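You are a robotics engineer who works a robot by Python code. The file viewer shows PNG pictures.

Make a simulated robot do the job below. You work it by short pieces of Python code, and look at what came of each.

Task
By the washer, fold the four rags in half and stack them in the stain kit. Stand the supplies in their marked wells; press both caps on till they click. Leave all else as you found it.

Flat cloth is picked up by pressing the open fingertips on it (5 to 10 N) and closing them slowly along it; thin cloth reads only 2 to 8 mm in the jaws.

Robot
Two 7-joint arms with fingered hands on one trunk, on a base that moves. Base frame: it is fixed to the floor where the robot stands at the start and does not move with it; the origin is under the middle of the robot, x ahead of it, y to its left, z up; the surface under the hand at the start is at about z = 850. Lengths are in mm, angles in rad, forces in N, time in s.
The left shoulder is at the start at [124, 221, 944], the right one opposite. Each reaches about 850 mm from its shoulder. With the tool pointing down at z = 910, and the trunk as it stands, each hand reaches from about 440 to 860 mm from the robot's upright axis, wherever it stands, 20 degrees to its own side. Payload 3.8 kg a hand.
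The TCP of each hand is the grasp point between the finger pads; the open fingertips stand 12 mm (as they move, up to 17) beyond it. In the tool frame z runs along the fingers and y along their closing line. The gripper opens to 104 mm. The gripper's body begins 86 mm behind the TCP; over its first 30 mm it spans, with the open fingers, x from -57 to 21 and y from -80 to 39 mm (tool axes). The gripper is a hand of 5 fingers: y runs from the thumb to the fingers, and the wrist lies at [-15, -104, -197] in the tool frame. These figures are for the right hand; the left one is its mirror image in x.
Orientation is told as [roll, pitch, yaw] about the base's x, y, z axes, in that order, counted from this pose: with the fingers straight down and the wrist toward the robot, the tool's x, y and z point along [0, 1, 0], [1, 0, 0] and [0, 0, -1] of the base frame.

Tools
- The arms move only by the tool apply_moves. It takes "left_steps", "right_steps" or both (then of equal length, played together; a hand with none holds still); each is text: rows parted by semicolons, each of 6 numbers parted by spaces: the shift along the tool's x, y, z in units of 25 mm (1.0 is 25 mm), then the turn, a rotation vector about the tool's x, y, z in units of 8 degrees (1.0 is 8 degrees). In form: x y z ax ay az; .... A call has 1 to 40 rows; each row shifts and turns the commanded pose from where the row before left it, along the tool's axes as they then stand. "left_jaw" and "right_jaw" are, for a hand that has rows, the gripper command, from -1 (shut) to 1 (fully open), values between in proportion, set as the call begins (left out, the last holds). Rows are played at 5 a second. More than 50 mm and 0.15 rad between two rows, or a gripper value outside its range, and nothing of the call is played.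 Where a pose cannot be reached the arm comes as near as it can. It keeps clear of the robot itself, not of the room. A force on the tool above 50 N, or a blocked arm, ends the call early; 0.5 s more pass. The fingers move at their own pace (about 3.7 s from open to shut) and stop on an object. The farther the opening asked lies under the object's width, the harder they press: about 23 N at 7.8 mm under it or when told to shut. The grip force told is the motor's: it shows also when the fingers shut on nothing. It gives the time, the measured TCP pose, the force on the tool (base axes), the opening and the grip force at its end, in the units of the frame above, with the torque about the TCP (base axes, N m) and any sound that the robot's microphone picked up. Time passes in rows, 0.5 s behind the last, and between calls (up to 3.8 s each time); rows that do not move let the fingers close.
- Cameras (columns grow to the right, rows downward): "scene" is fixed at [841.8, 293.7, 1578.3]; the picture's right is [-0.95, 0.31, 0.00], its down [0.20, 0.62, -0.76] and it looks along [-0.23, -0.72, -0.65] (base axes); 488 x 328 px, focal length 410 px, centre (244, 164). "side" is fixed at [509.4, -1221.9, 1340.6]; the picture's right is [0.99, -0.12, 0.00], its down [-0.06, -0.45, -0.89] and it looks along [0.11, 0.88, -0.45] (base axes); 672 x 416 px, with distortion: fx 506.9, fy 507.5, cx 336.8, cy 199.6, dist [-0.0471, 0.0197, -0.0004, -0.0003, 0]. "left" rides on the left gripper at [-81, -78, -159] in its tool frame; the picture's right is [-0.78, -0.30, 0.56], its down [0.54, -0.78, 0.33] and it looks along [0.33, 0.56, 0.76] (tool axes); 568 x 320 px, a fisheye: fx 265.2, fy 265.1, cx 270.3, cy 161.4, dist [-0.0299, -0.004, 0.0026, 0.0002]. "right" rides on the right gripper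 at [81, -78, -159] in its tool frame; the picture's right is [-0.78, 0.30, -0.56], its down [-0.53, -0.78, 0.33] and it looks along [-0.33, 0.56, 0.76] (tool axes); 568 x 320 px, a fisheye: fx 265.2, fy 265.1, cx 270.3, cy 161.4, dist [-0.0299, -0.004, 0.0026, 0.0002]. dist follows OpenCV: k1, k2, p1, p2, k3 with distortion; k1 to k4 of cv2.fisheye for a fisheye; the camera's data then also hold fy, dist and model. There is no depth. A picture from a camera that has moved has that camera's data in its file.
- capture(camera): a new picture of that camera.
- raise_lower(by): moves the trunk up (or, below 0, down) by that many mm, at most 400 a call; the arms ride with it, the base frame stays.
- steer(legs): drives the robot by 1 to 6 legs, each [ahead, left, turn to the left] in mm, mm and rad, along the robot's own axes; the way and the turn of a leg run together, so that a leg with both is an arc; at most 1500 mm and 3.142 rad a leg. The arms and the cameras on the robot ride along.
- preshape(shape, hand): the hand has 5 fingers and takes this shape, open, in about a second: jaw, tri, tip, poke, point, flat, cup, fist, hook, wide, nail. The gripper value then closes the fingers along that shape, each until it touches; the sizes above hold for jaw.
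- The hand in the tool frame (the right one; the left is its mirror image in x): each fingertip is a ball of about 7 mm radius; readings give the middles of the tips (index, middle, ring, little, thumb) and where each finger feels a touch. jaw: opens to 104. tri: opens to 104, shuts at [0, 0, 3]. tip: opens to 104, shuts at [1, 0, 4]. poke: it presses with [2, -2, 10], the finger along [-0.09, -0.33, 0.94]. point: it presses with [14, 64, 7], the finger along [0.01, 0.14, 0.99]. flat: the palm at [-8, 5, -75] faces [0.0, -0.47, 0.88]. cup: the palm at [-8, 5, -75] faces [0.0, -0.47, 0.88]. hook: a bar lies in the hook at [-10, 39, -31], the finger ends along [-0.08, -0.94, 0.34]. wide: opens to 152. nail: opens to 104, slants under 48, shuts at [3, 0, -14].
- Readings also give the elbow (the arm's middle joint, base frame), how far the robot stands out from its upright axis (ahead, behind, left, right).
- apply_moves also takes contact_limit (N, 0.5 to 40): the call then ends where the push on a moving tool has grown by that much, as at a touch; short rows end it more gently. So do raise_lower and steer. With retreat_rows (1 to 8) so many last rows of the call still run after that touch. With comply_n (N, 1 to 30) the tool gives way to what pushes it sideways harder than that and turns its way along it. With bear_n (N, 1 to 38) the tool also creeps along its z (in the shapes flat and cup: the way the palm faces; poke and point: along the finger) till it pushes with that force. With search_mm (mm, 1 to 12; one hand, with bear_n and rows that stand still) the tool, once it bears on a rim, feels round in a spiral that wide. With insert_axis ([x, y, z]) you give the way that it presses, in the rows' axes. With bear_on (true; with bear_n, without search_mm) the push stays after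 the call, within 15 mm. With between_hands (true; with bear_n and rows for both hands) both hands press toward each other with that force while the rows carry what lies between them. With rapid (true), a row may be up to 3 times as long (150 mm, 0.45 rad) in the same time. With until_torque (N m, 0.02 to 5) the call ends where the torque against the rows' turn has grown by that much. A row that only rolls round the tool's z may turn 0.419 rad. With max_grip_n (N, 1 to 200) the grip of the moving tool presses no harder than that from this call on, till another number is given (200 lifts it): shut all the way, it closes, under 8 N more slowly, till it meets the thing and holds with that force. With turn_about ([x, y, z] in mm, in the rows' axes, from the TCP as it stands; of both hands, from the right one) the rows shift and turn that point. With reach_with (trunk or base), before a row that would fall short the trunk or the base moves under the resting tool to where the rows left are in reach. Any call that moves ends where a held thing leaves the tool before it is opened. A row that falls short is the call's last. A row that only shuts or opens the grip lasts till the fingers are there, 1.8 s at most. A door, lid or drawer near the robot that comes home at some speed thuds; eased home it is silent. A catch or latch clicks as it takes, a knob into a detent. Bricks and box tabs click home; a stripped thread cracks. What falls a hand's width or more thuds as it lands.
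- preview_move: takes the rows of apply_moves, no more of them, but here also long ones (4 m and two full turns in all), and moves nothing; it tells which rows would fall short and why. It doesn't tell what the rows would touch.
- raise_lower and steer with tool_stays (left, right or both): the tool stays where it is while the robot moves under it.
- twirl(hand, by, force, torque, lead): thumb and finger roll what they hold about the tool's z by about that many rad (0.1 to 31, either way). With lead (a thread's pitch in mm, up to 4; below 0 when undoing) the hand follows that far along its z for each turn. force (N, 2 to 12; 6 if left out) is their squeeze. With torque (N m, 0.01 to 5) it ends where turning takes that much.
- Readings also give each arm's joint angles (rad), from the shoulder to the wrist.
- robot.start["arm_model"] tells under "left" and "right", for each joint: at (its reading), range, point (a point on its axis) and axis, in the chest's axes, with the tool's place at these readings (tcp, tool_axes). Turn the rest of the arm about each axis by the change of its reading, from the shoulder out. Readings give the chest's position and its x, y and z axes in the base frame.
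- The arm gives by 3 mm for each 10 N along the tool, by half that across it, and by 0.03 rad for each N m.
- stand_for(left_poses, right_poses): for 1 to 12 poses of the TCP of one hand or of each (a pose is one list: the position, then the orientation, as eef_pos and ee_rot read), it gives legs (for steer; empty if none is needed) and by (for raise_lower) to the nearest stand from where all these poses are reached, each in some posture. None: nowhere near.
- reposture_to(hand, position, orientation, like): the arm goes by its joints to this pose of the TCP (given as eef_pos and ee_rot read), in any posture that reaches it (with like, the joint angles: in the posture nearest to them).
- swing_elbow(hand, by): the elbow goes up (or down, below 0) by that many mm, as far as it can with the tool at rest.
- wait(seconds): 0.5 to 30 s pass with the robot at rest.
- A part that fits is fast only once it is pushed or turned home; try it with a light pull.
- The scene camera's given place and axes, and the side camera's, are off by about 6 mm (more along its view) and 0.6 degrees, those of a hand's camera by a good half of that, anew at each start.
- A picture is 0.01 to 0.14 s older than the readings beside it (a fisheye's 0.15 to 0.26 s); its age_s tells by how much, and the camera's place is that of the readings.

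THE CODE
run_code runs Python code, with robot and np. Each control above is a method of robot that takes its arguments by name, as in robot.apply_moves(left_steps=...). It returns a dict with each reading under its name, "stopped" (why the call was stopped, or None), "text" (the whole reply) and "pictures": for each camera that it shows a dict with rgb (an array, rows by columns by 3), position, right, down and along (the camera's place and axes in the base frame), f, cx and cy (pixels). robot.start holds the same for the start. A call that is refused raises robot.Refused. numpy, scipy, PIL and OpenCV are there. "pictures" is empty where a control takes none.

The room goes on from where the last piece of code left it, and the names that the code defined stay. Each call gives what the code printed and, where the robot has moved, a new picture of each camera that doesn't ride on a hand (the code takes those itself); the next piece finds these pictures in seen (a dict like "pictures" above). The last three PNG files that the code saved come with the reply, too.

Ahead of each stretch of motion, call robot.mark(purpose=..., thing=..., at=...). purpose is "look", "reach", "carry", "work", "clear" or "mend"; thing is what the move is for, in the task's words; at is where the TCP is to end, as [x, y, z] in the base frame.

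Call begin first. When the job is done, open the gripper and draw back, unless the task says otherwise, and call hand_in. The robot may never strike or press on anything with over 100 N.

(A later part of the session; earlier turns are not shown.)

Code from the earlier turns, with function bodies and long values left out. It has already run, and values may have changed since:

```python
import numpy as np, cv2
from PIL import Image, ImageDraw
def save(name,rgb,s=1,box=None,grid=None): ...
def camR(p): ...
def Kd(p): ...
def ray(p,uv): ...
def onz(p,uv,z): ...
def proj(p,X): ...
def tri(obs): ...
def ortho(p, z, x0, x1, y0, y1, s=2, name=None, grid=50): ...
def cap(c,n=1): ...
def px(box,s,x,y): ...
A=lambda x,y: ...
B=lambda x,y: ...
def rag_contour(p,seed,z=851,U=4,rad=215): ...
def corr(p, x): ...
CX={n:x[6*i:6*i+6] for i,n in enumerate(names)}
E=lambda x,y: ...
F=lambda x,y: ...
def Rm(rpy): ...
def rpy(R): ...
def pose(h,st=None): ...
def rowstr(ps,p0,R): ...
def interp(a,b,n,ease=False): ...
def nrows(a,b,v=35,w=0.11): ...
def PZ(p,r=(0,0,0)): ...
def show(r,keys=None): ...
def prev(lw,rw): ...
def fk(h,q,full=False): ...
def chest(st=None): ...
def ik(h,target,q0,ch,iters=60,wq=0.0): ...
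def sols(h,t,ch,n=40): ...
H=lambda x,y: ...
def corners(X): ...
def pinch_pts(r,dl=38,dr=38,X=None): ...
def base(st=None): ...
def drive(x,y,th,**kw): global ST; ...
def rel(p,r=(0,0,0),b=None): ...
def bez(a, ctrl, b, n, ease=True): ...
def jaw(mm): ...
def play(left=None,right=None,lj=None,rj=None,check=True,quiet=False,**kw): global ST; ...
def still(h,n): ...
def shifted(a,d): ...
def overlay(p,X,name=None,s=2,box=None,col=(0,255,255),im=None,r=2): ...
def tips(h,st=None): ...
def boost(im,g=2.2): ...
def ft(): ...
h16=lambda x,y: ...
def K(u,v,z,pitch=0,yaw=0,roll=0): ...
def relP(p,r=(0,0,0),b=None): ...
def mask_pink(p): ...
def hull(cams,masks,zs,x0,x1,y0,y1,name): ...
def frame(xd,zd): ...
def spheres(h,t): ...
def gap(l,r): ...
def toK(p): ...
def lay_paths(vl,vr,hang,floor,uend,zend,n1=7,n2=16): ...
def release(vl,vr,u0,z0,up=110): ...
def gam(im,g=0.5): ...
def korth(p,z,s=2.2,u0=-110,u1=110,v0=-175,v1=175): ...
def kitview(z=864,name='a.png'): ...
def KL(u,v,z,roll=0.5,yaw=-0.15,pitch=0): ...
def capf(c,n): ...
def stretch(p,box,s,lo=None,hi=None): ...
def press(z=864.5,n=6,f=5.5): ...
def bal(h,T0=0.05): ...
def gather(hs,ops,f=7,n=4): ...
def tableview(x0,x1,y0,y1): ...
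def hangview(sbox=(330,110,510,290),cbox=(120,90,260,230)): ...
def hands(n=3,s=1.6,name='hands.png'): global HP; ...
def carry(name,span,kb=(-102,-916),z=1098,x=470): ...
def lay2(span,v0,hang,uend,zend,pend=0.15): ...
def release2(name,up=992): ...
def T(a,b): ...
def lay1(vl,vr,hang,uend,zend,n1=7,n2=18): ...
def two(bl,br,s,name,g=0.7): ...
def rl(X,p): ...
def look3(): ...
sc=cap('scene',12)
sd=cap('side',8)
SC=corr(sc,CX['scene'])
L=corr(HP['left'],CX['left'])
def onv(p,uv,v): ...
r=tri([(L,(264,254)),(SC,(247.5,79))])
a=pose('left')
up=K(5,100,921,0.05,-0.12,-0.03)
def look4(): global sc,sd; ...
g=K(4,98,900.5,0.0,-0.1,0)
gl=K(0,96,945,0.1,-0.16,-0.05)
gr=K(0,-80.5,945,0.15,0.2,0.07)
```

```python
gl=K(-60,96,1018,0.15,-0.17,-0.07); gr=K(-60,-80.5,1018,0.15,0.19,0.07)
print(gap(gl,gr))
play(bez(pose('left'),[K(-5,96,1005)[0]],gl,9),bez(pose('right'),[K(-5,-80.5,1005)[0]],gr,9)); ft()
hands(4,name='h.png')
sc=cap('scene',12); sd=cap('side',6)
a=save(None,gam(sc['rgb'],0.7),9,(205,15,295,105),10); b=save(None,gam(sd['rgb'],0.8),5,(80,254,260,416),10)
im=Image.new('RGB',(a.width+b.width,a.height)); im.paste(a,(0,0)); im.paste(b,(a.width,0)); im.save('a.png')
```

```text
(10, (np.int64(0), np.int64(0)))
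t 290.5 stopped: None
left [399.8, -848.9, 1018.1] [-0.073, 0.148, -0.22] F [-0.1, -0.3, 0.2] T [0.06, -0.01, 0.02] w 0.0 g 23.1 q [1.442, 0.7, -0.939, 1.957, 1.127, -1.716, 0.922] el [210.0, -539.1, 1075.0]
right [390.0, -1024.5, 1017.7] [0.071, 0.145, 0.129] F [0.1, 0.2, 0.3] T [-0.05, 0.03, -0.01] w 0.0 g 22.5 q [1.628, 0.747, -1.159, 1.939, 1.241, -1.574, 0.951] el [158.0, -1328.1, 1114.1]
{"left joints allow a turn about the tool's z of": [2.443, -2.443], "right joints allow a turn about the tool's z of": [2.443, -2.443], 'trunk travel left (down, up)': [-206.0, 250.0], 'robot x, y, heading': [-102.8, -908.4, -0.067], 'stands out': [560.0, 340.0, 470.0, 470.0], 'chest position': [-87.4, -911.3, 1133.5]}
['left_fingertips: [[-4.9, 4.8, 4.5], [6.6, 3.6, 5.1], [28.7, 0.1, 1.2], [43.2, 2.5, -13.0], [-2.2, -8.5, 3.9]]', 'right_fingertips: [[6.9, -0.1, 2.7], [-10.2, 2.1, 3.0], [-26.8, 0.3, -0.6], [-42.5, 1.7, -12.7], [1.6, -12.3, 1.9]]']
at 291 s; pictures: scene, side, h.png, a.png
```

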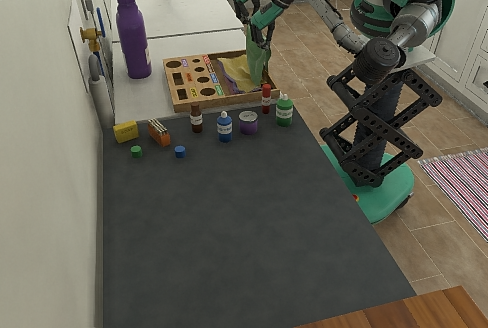

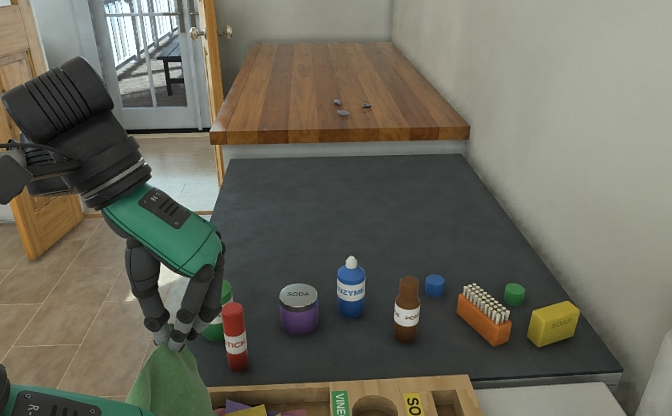

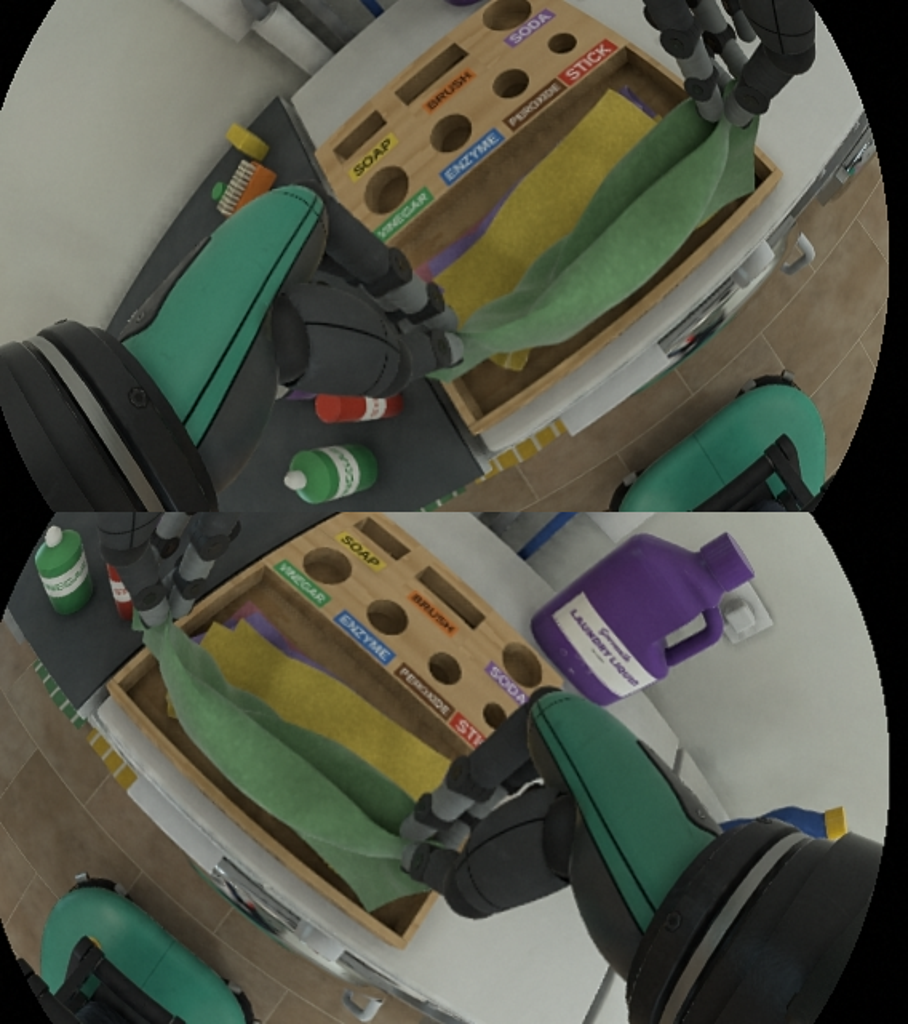

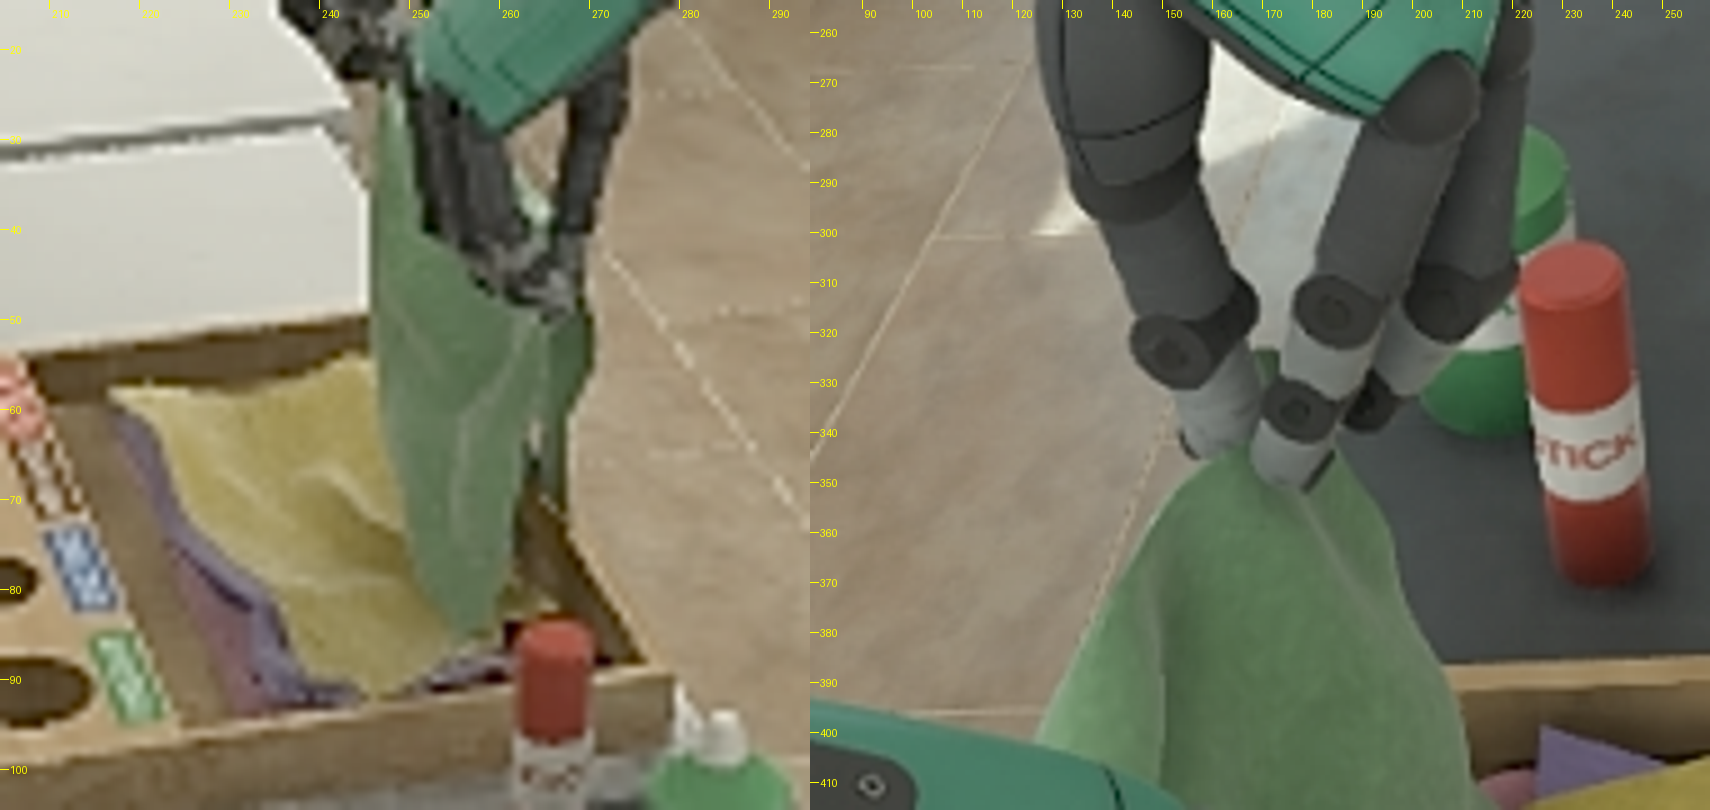

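```python
SC=corr(sc,CX['scene']); L=corr(HP['left'],CX['left']); R=corr(HP['right'],CX['right'])
for nm,uv in (('farL',(256.5,85.5)),('nearL',(267,72.5)),('pinch',(265,50))):
    print(nm,[np.round(onv(SC,uv,v)) for v in (100,115,130)])
print('NR',[np.round(toK(onz(R,(370/1.6,(911-512)/1.6),z))) for z in (905,920,935)],[np.round(toK(onz(L,(755/1.6,192/1.6),z))) for z in (905,920,935)])
hands(8,name=None)
two((350,30,490,150),(60,50,200,170),6.5,'l.png',g=0.8)
save('a.png',gam(sc['rgb'],0.6),16,(240,40,280,95),5)
```

```text
farL [array([-32., 100., 873.]), array([-27., 115., 882.]), array([-23., 130., 891.])]
nearL [array([-67., 100., 916.]), array([-62., 115., 925.]), array([-57., 130., 933.])]
pinch [array([-58., 100., 996.]), array([ -53.,  115., 1004.]), array([ -48.,  130., 1011.])]
NR [array([ -87., -111.,  905.]), array([ -89., -107.,  920.]), array([ -91., -102.,  935.])] [array([ -90., -118.,  905.]), array([ -92., -110.,  920.]), array([ -93., -102.,  935.])]
at 291 s; pictures: l.png, a.png
```

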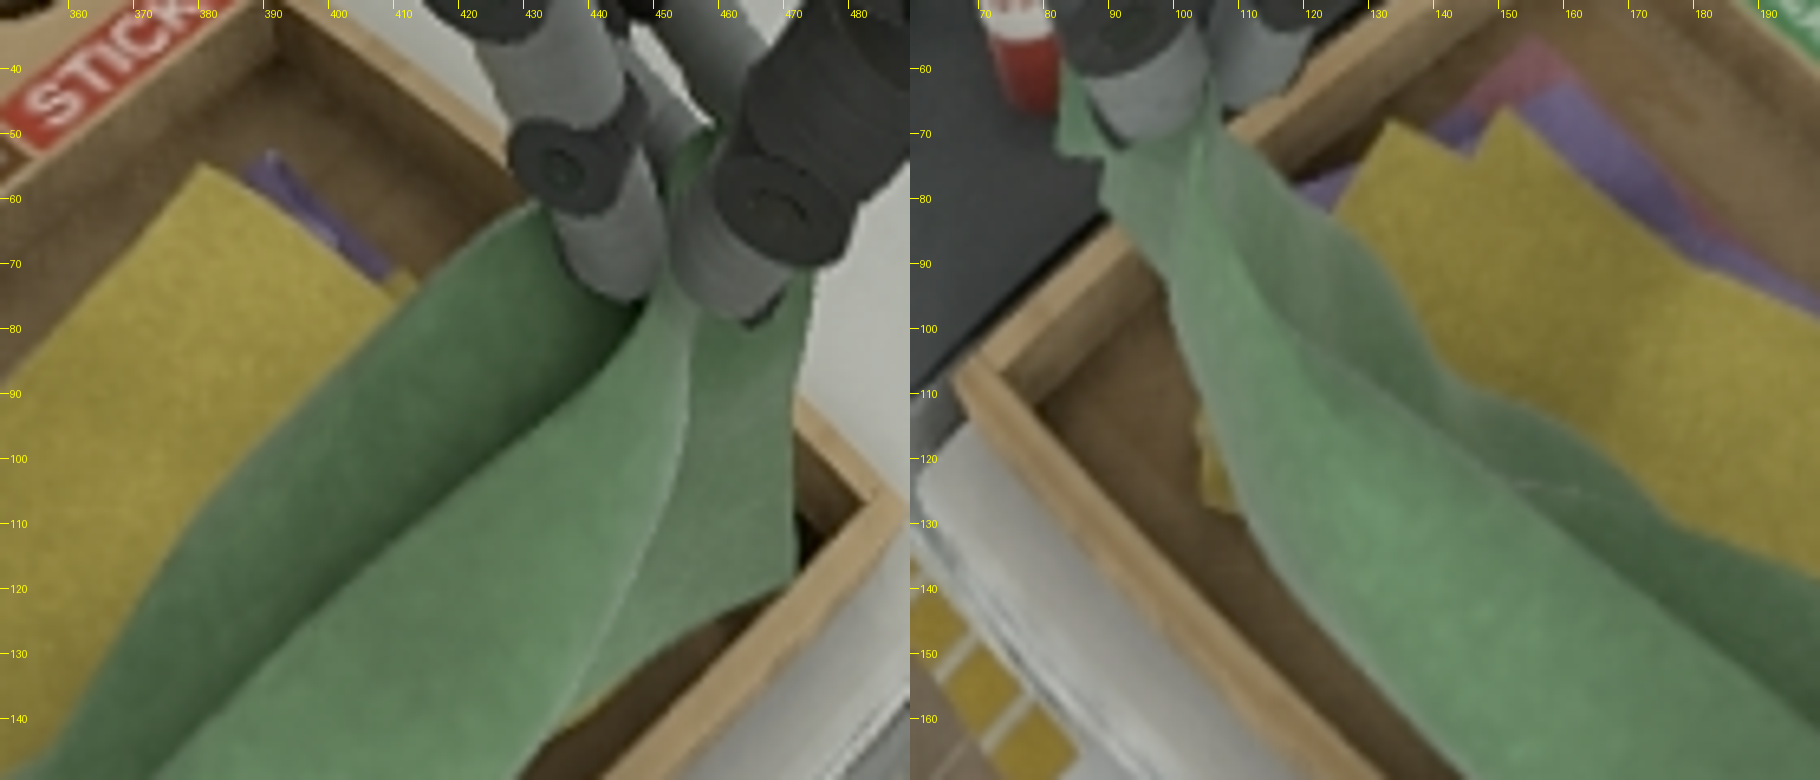

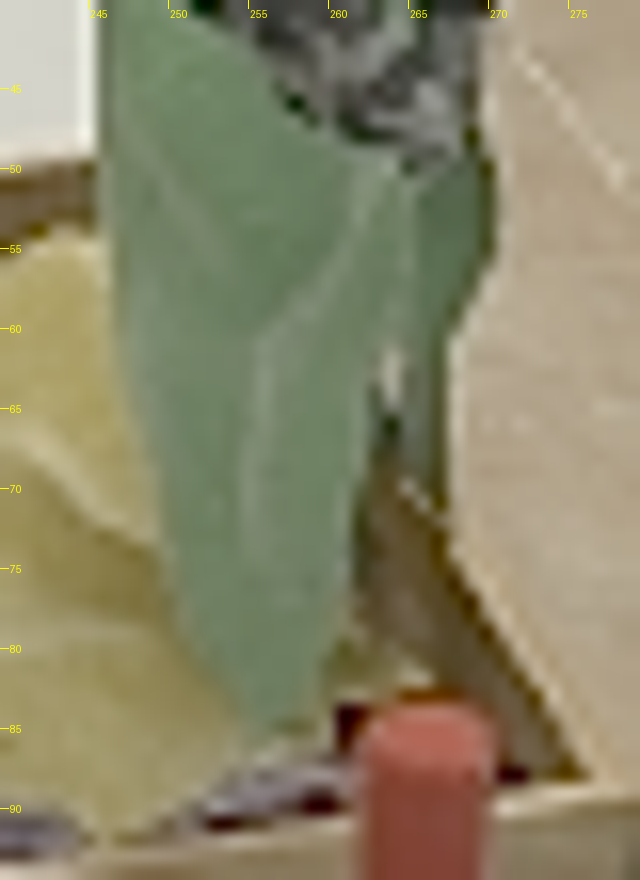

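```python
W=[]
for h,v,y_,r_,dz,ue,pe in (('left',94,-0.17,-0.07,12,47,0.05),('right',-82,0.19,0.07,0,38,0.25)):
    s=K(-118,v,962+dz,0.12,y_,r_); e=K(ue,v,905,pe,y_,r_)
    w=bez(pose(h),[K(-110,v,1045)[0],K(-175,v,965+dz)[0]],s,8,ease=False)
    w+=bez(s,[K(-35,v,957+dz)[0],K(ue-42,v,916)[0]],e,17,ease=False)
    W.append(w)
for a,b in zip(*W): print(np.round(toK(a[0])), gap(a,b)[0],end='; ')
robot.mark(purpose='carry',thing='green rag',at=[float(v) for v in W[1][-1][0]])
play(W[0],W[1]); ft()
look3()
```

```text
[ -75.   95. 1023.] 10; [ -91.   95. 1024.] 10; [-106.   95. 1021.] 11; [-120.   94. 1014.] 11; [-132.   94. 1004.] 12; [-140.   94.  990.] 12; [-133.   94.  977.] 12; [-118.   94.  974.] 13; [-107.   94.  973.] 12; [-97.  94. 972.] 12; [-86.  94. 970.] 12; [-76.  94. 967.] 12; [-66.  94. 964.] 12; [-56.  94. 960.] 11; [-46.  94. 956.] 11; [-37.  94. 951.] 11; [-27.  94. 946.] 12; [-18.  94. 941.] 12; [ -9.  94. 935.] 12; [ -0.  94. 929.] 12; [  9.  94. 924.] 13; [ 18.  94. 918.] 13; [ 27.  94. 913.] 14; [ 37.  94. 908.] 14; [ 47.  94. 905.] 15; t 296.4 stopped: None
left [506.6, -858.0, 904.7] [-0.066, 0.049, -0.232] F [0.0, -0.3, 0.4] T [0.04, 0.04, 0.0] w 0.0 g 23.3 q [1.307, 0.607, -1.072, 1.63, 0.878, -1.33, 0.745] el [212.0, -562.9, 1034.1]
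right [487.9, -1031.3, 904.9] [0.073, 0.248, 0.139] F [-0.2, 0.1, 0.2] T [-0.04, -0.01, -0.01] w 0.0 g 23.5 q [1.51, 0.543, -1.269, 1.44, 1.161, -1.368, 0.684] el [188.9, -1278.1, 1076.9]
{"left joints allow a turn about the tool's z of": [1.745, -1.92], "right joints allow a turn about the tool's z of": [1.571, -1.396], 'trunk travel left (down, up)': [-206.0, 250.0], 'robot x, y, heading': [-102.7, -908.4, -0.067], 'stands out': [670.0, 340.0, 450.0, 420.0], 'chest position': [-87.0, -911.4, 1133.4]}
['left_fingertips: [[-4.9, 4.8, 4.5], [9.8, 4.6, 3.8], [28.7, 0.1, 1.2], [43.2, 2.5, -13.0], [-2.2, -8.5, 3.9]]', 'right_fingertips: [[6.9, -0.1, 2.7], [-10.2, 2.1, 3.0], [-26.8, 0.3, -0.6], [-42.5, 1.7, -12.7], [1.6, -12.3, 1.9]]']
at 297 s; pictures: scene, side, h.png, a.png, b.png
```

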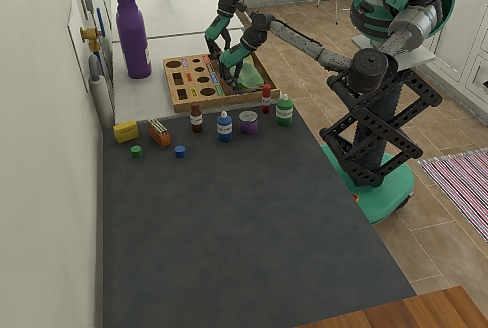

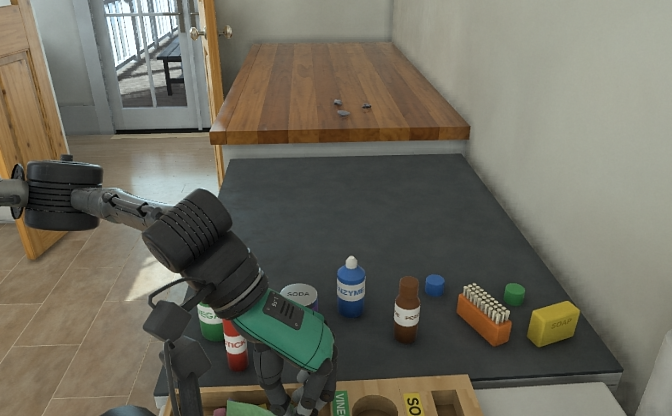

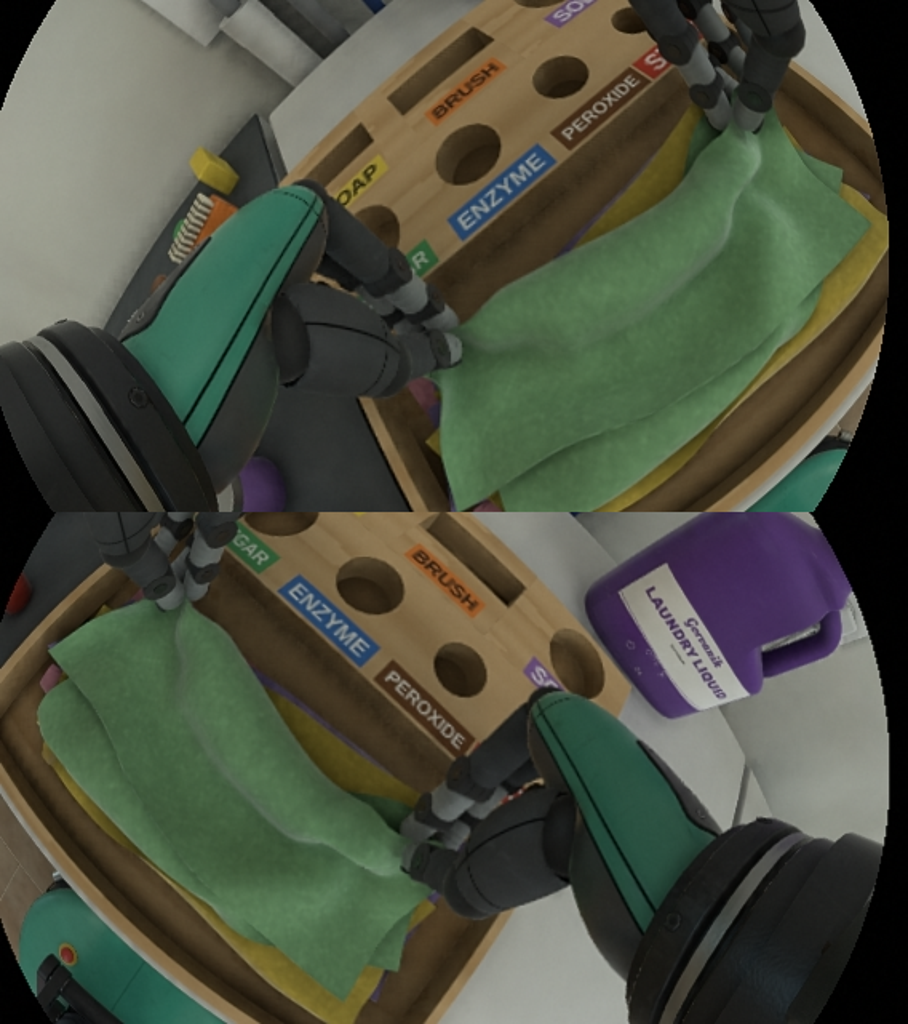

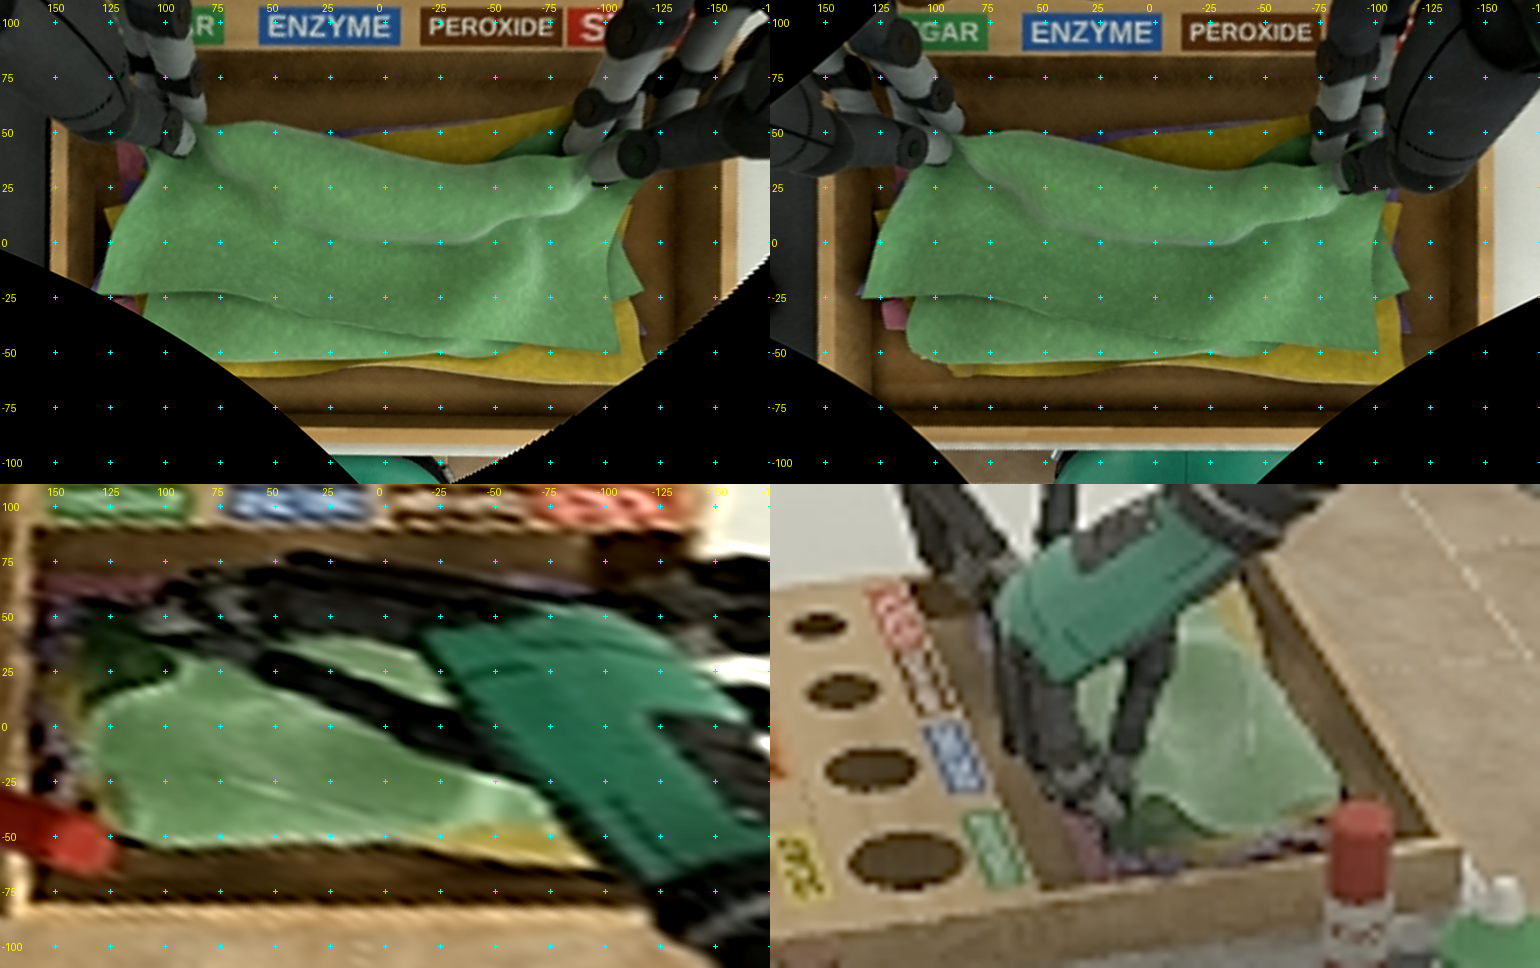

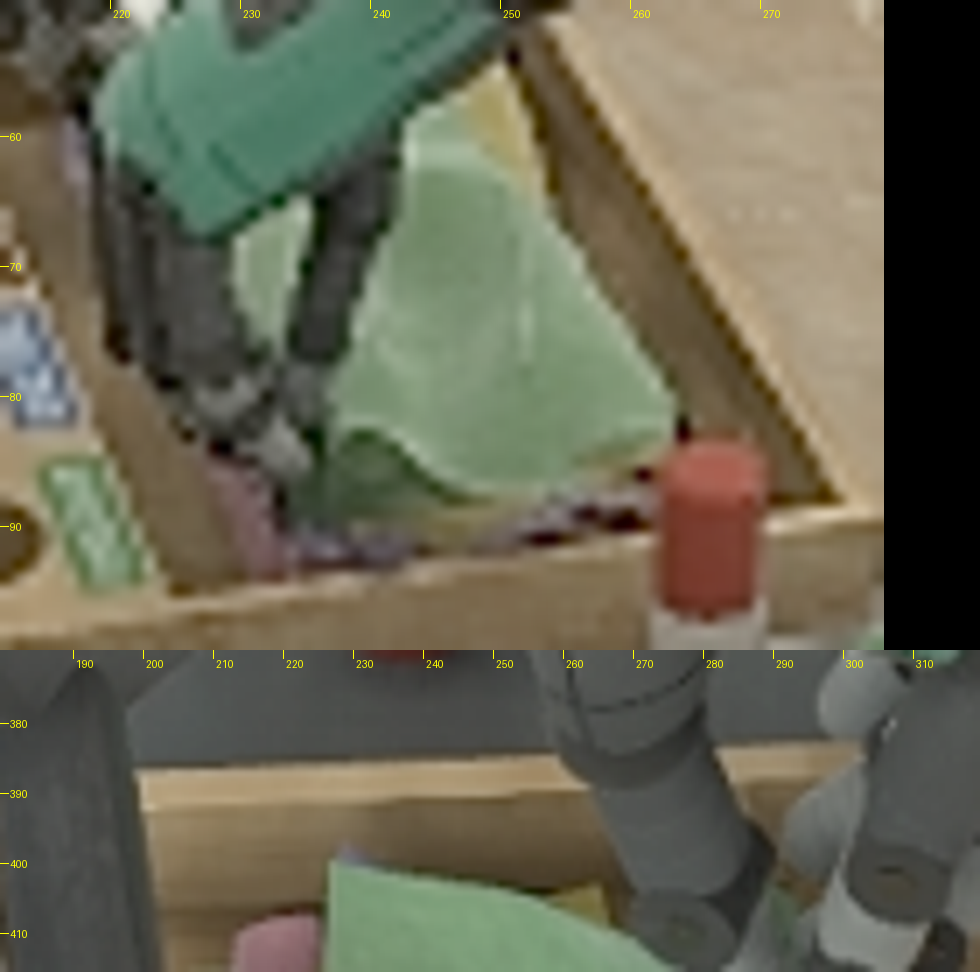

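```python
hands(8,name=None)
save('l.png',boost(HP['right']['rgb'],1.8),6,(0,50,240,320),20)
save('r.png',boost(HP['left']['rgb'],1.8),5,(260,80,560,320),20)
```

```text
at 297 s; pictures: l.png, r.png
```

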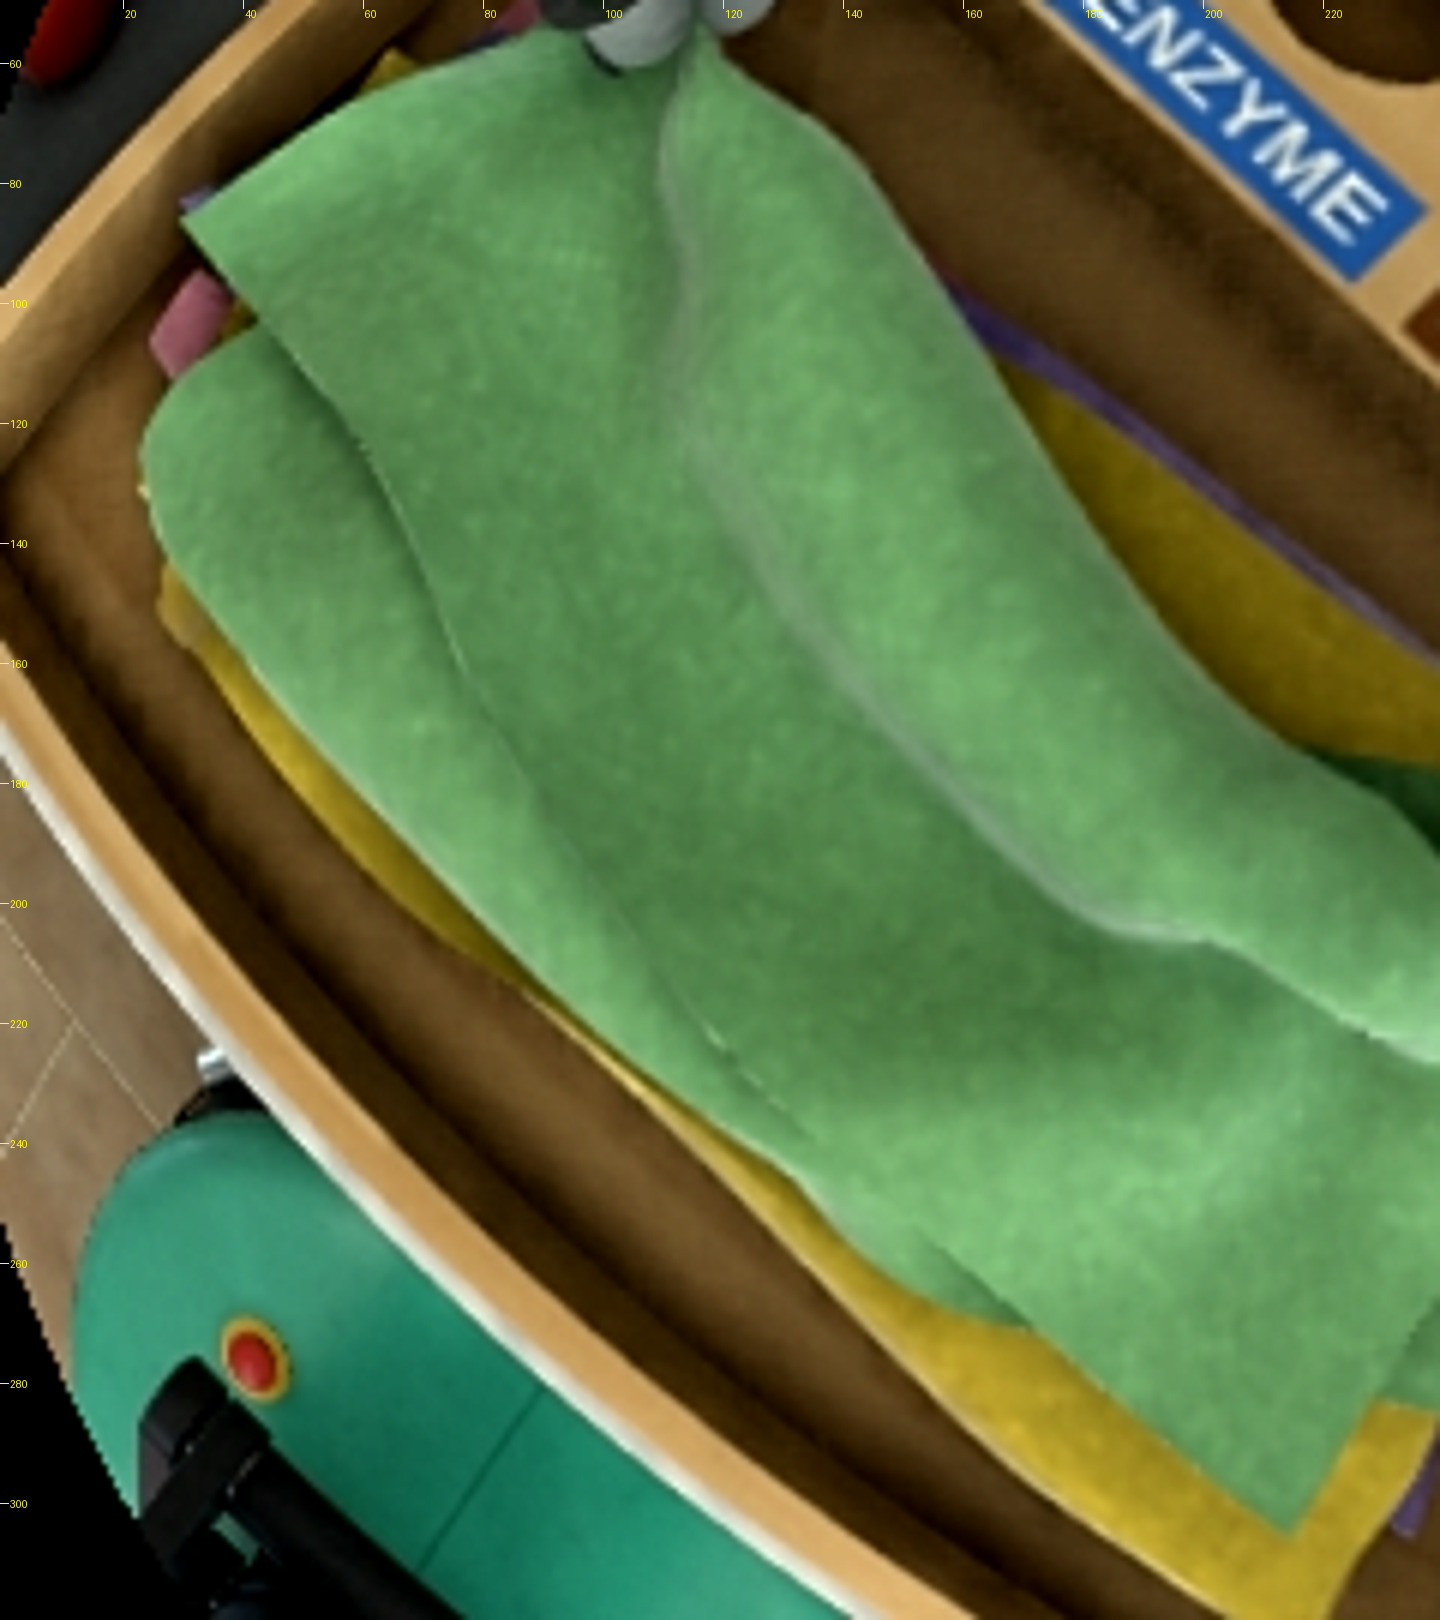

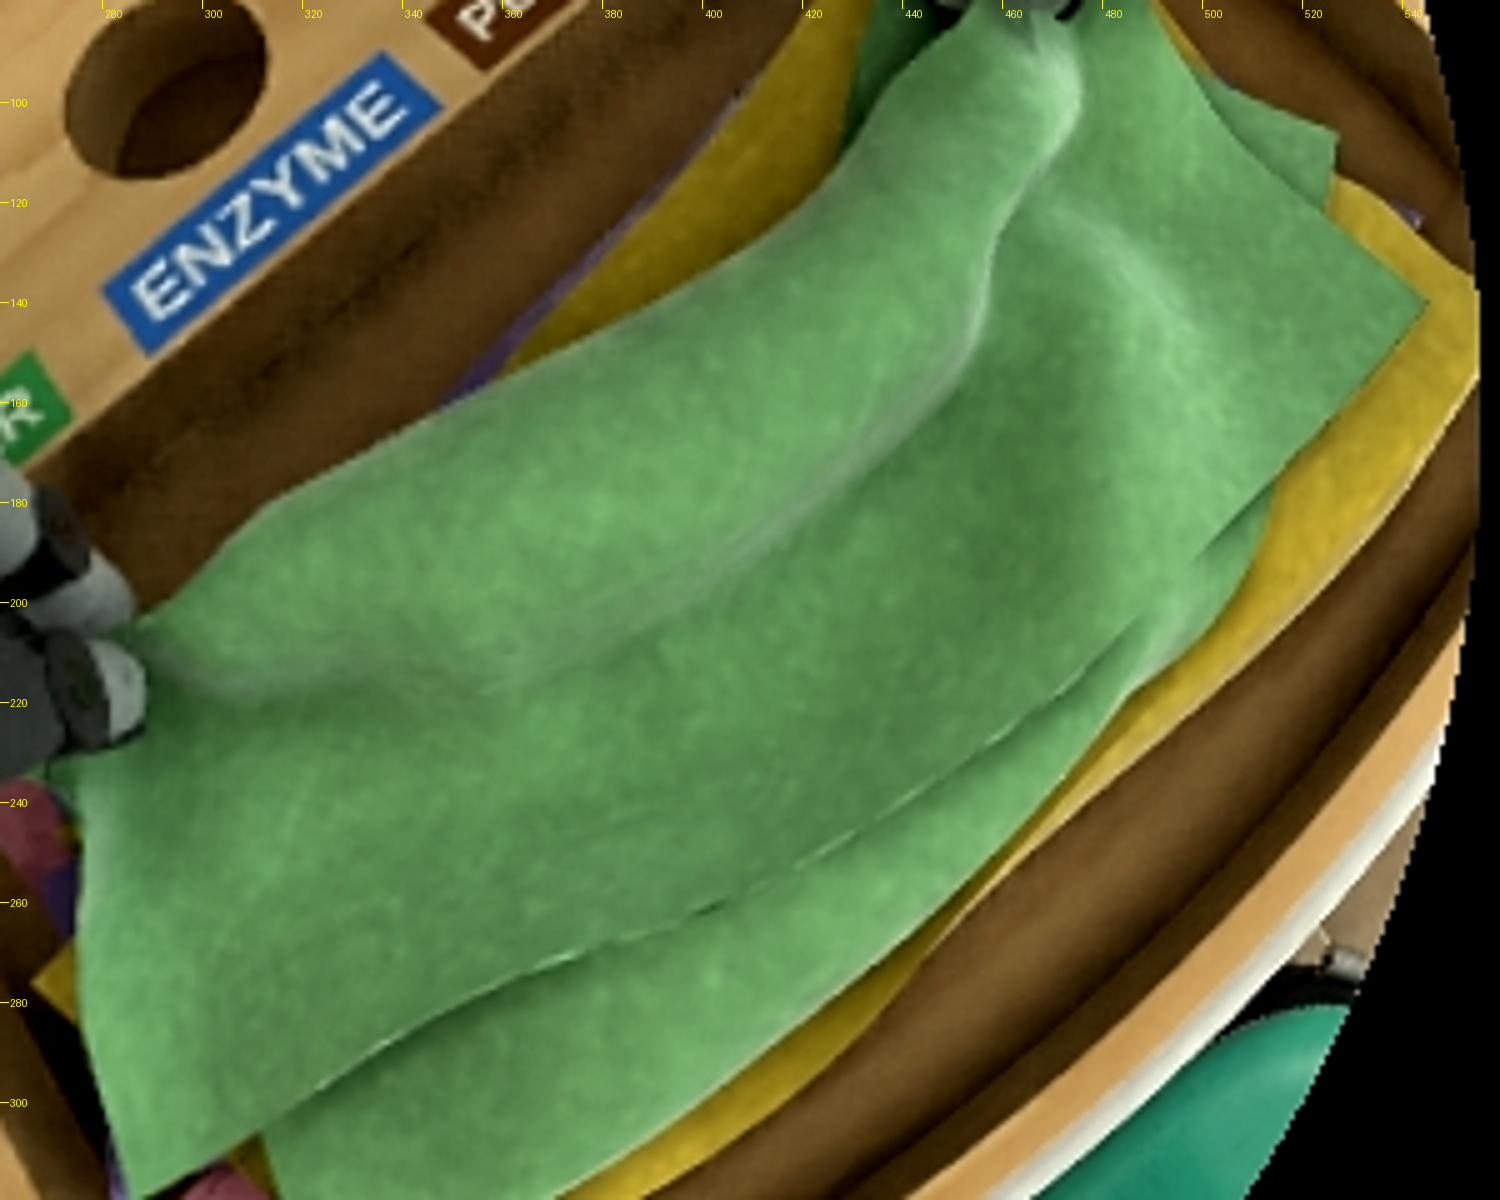

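```python
a=pose('left'); b=K(47,96,918,0.05,-0.17,-0.06); c=K(5,112,995,-0.05,-0.17,-0.03)
WL=[a]*3+interp(a,b,4)+bez(b,[K(47,98,975)[0]],c,7)
a=pose('right'); b=K(58,-83,917,0.15,0.19,0.07); c=K(5,-105,995,-0.05,0.19,0.03)
WR=[a]*3+interp(a,b,4)+bez(b,[K(68,-85,965)[0]],c,7)
print([gap(p,q)[0] for p,q in zip(WL,WR)])
robot.mark(purpose='clear',thing='green rag',at=[float(v) for v in c[0]])
play(WL,WR,jaw(24),jaw(24))
look3()
```

```text
[14, 14, 14, 15, 17, 18, 20, 21, 22, 25, 30, 37, 45, 50]
t 301.3 stopped: None
left [466.4, -835.4, 995.6] [-0.037, -0.047, -0.222] F [0.1, -0.2, 0.0] T [0.03, 0.03, 0.01] w 25.2 g 0.0 q [1.395, 0.745, -0.993, 1.899, 0.929, -1.478, 0.827] el [201.1, -528.1, 1064.0]
right [454.3, -1052.8, 994.8] [0.026, -0.049, 0.131] F [0.1, -0.3, 0.6] T [0.01, 0.05, 0.03] w 24.3 g 0.1 q [1.573, 0.796, -1.206, 1.885, 1.03, -1.36, 0.86] el [148.0, -1337.8, 1099.8]
{"left joints allow a turn about the tool's z of": [2.443, -2.618], "right joints allow a turn about the tool's z of": [2.618, -2.443], 'trunk travel left (down, up)': [-206.0, 250.0], 'robot x, y, heading': [-102.8, -908.4, -0.067], 'stands out': [630.0, 340.0, 480.0, 480.0], 'chest position': [-87.3, -911.3, 1132.3]}
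at 301 s; pictures: scene, side, h.png, a.png, b.png
```

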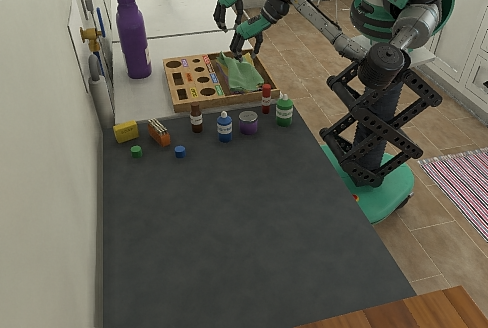

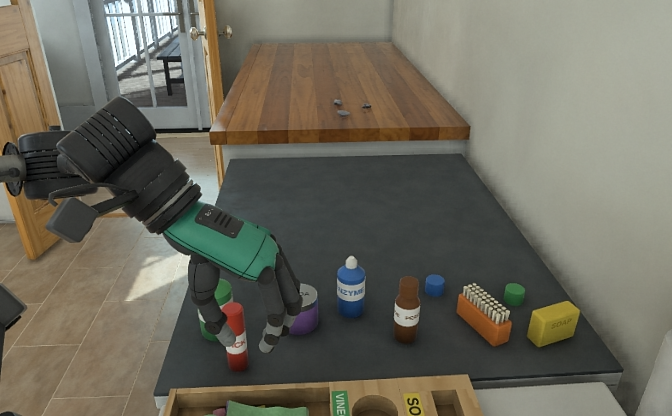

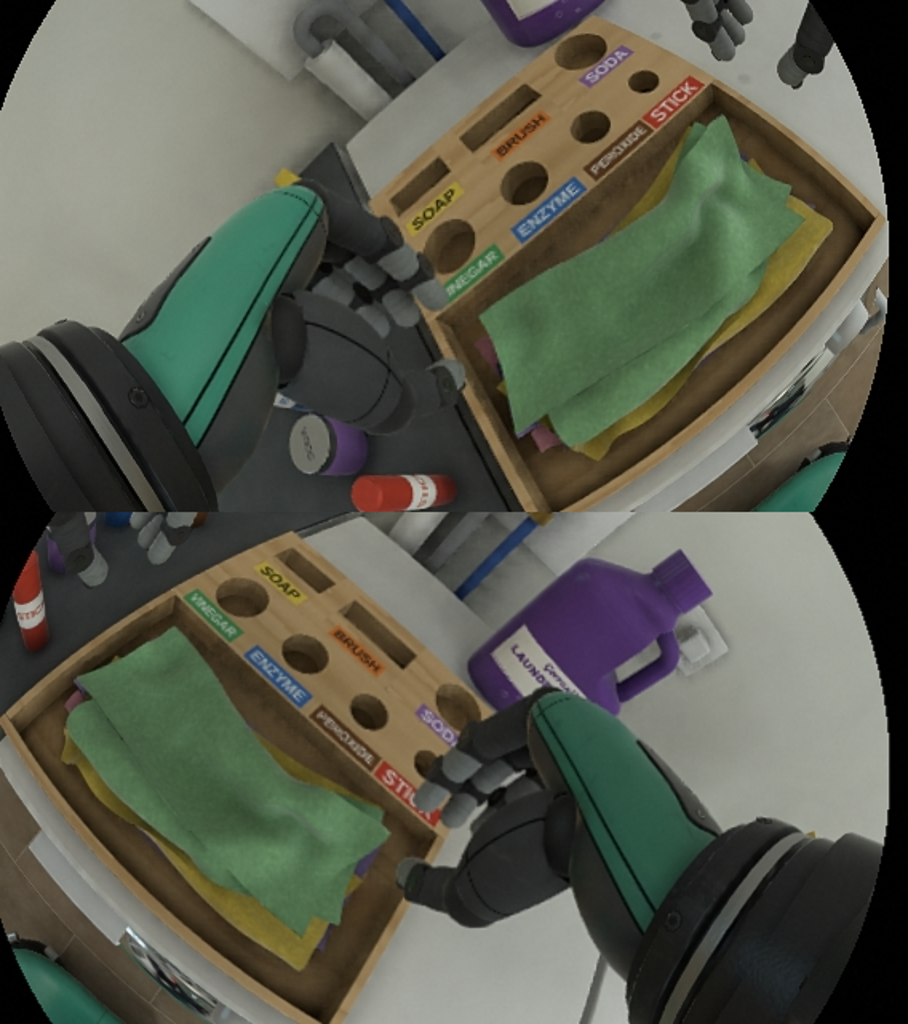

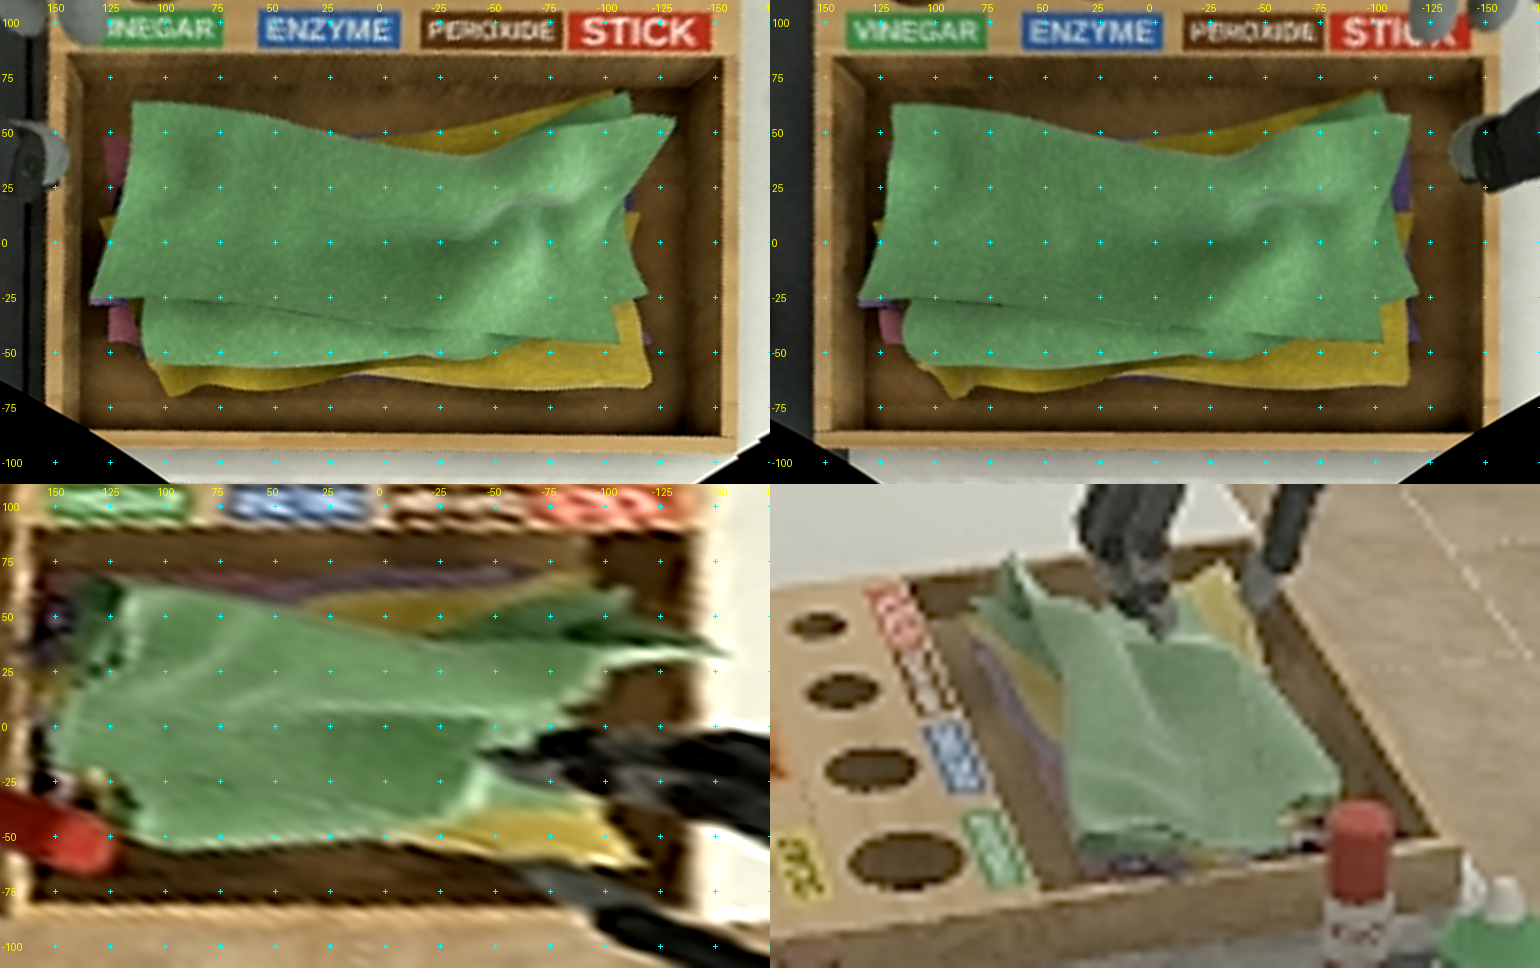

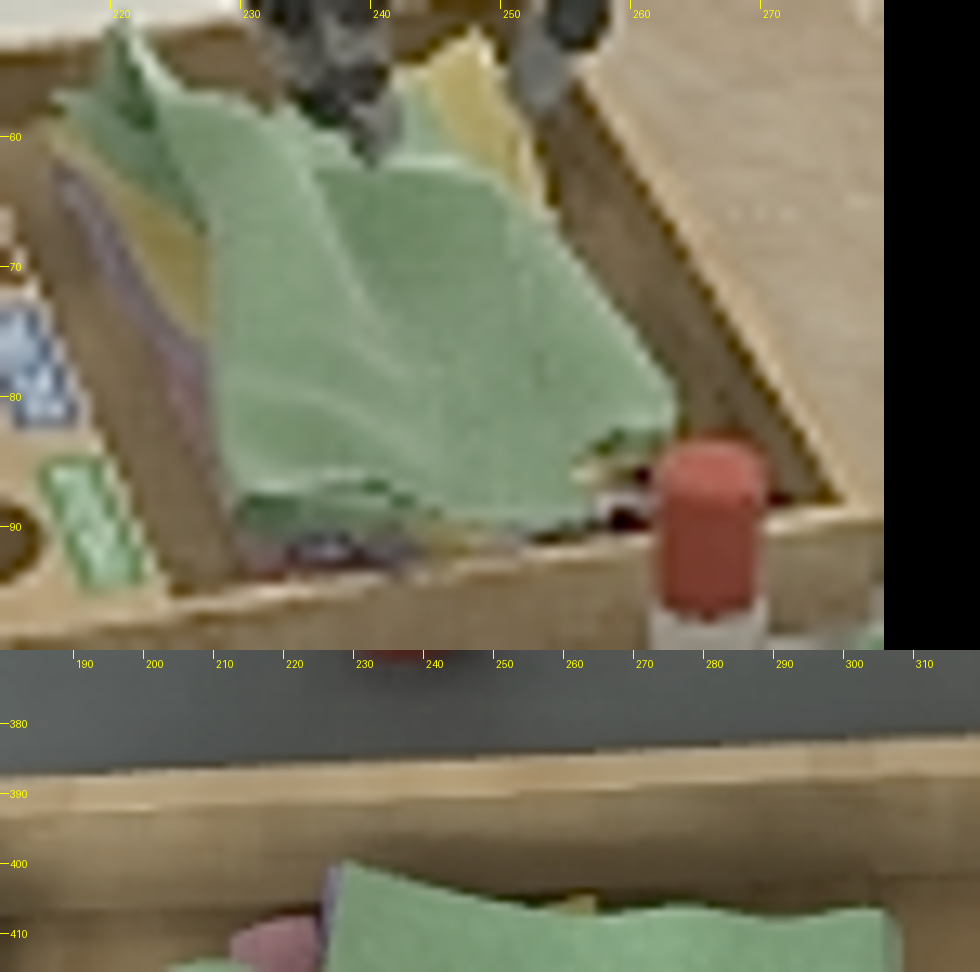

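```python
hands(10,name=None)
two((400,55,530,175),(165,165,275,295),7.5,'r.png',g=0.8)
sc=cap('scene',20); save('a.png',gam(sc['rgb'],0.7),16,(208,45,275,98),5)
SC=corr(sc,CX['scene']); L=corr(HP['left'],CX['left']); R=corr(HP['right'],CX['right'])
```

```text
at 301 s; pictures: r.png, a.png
```

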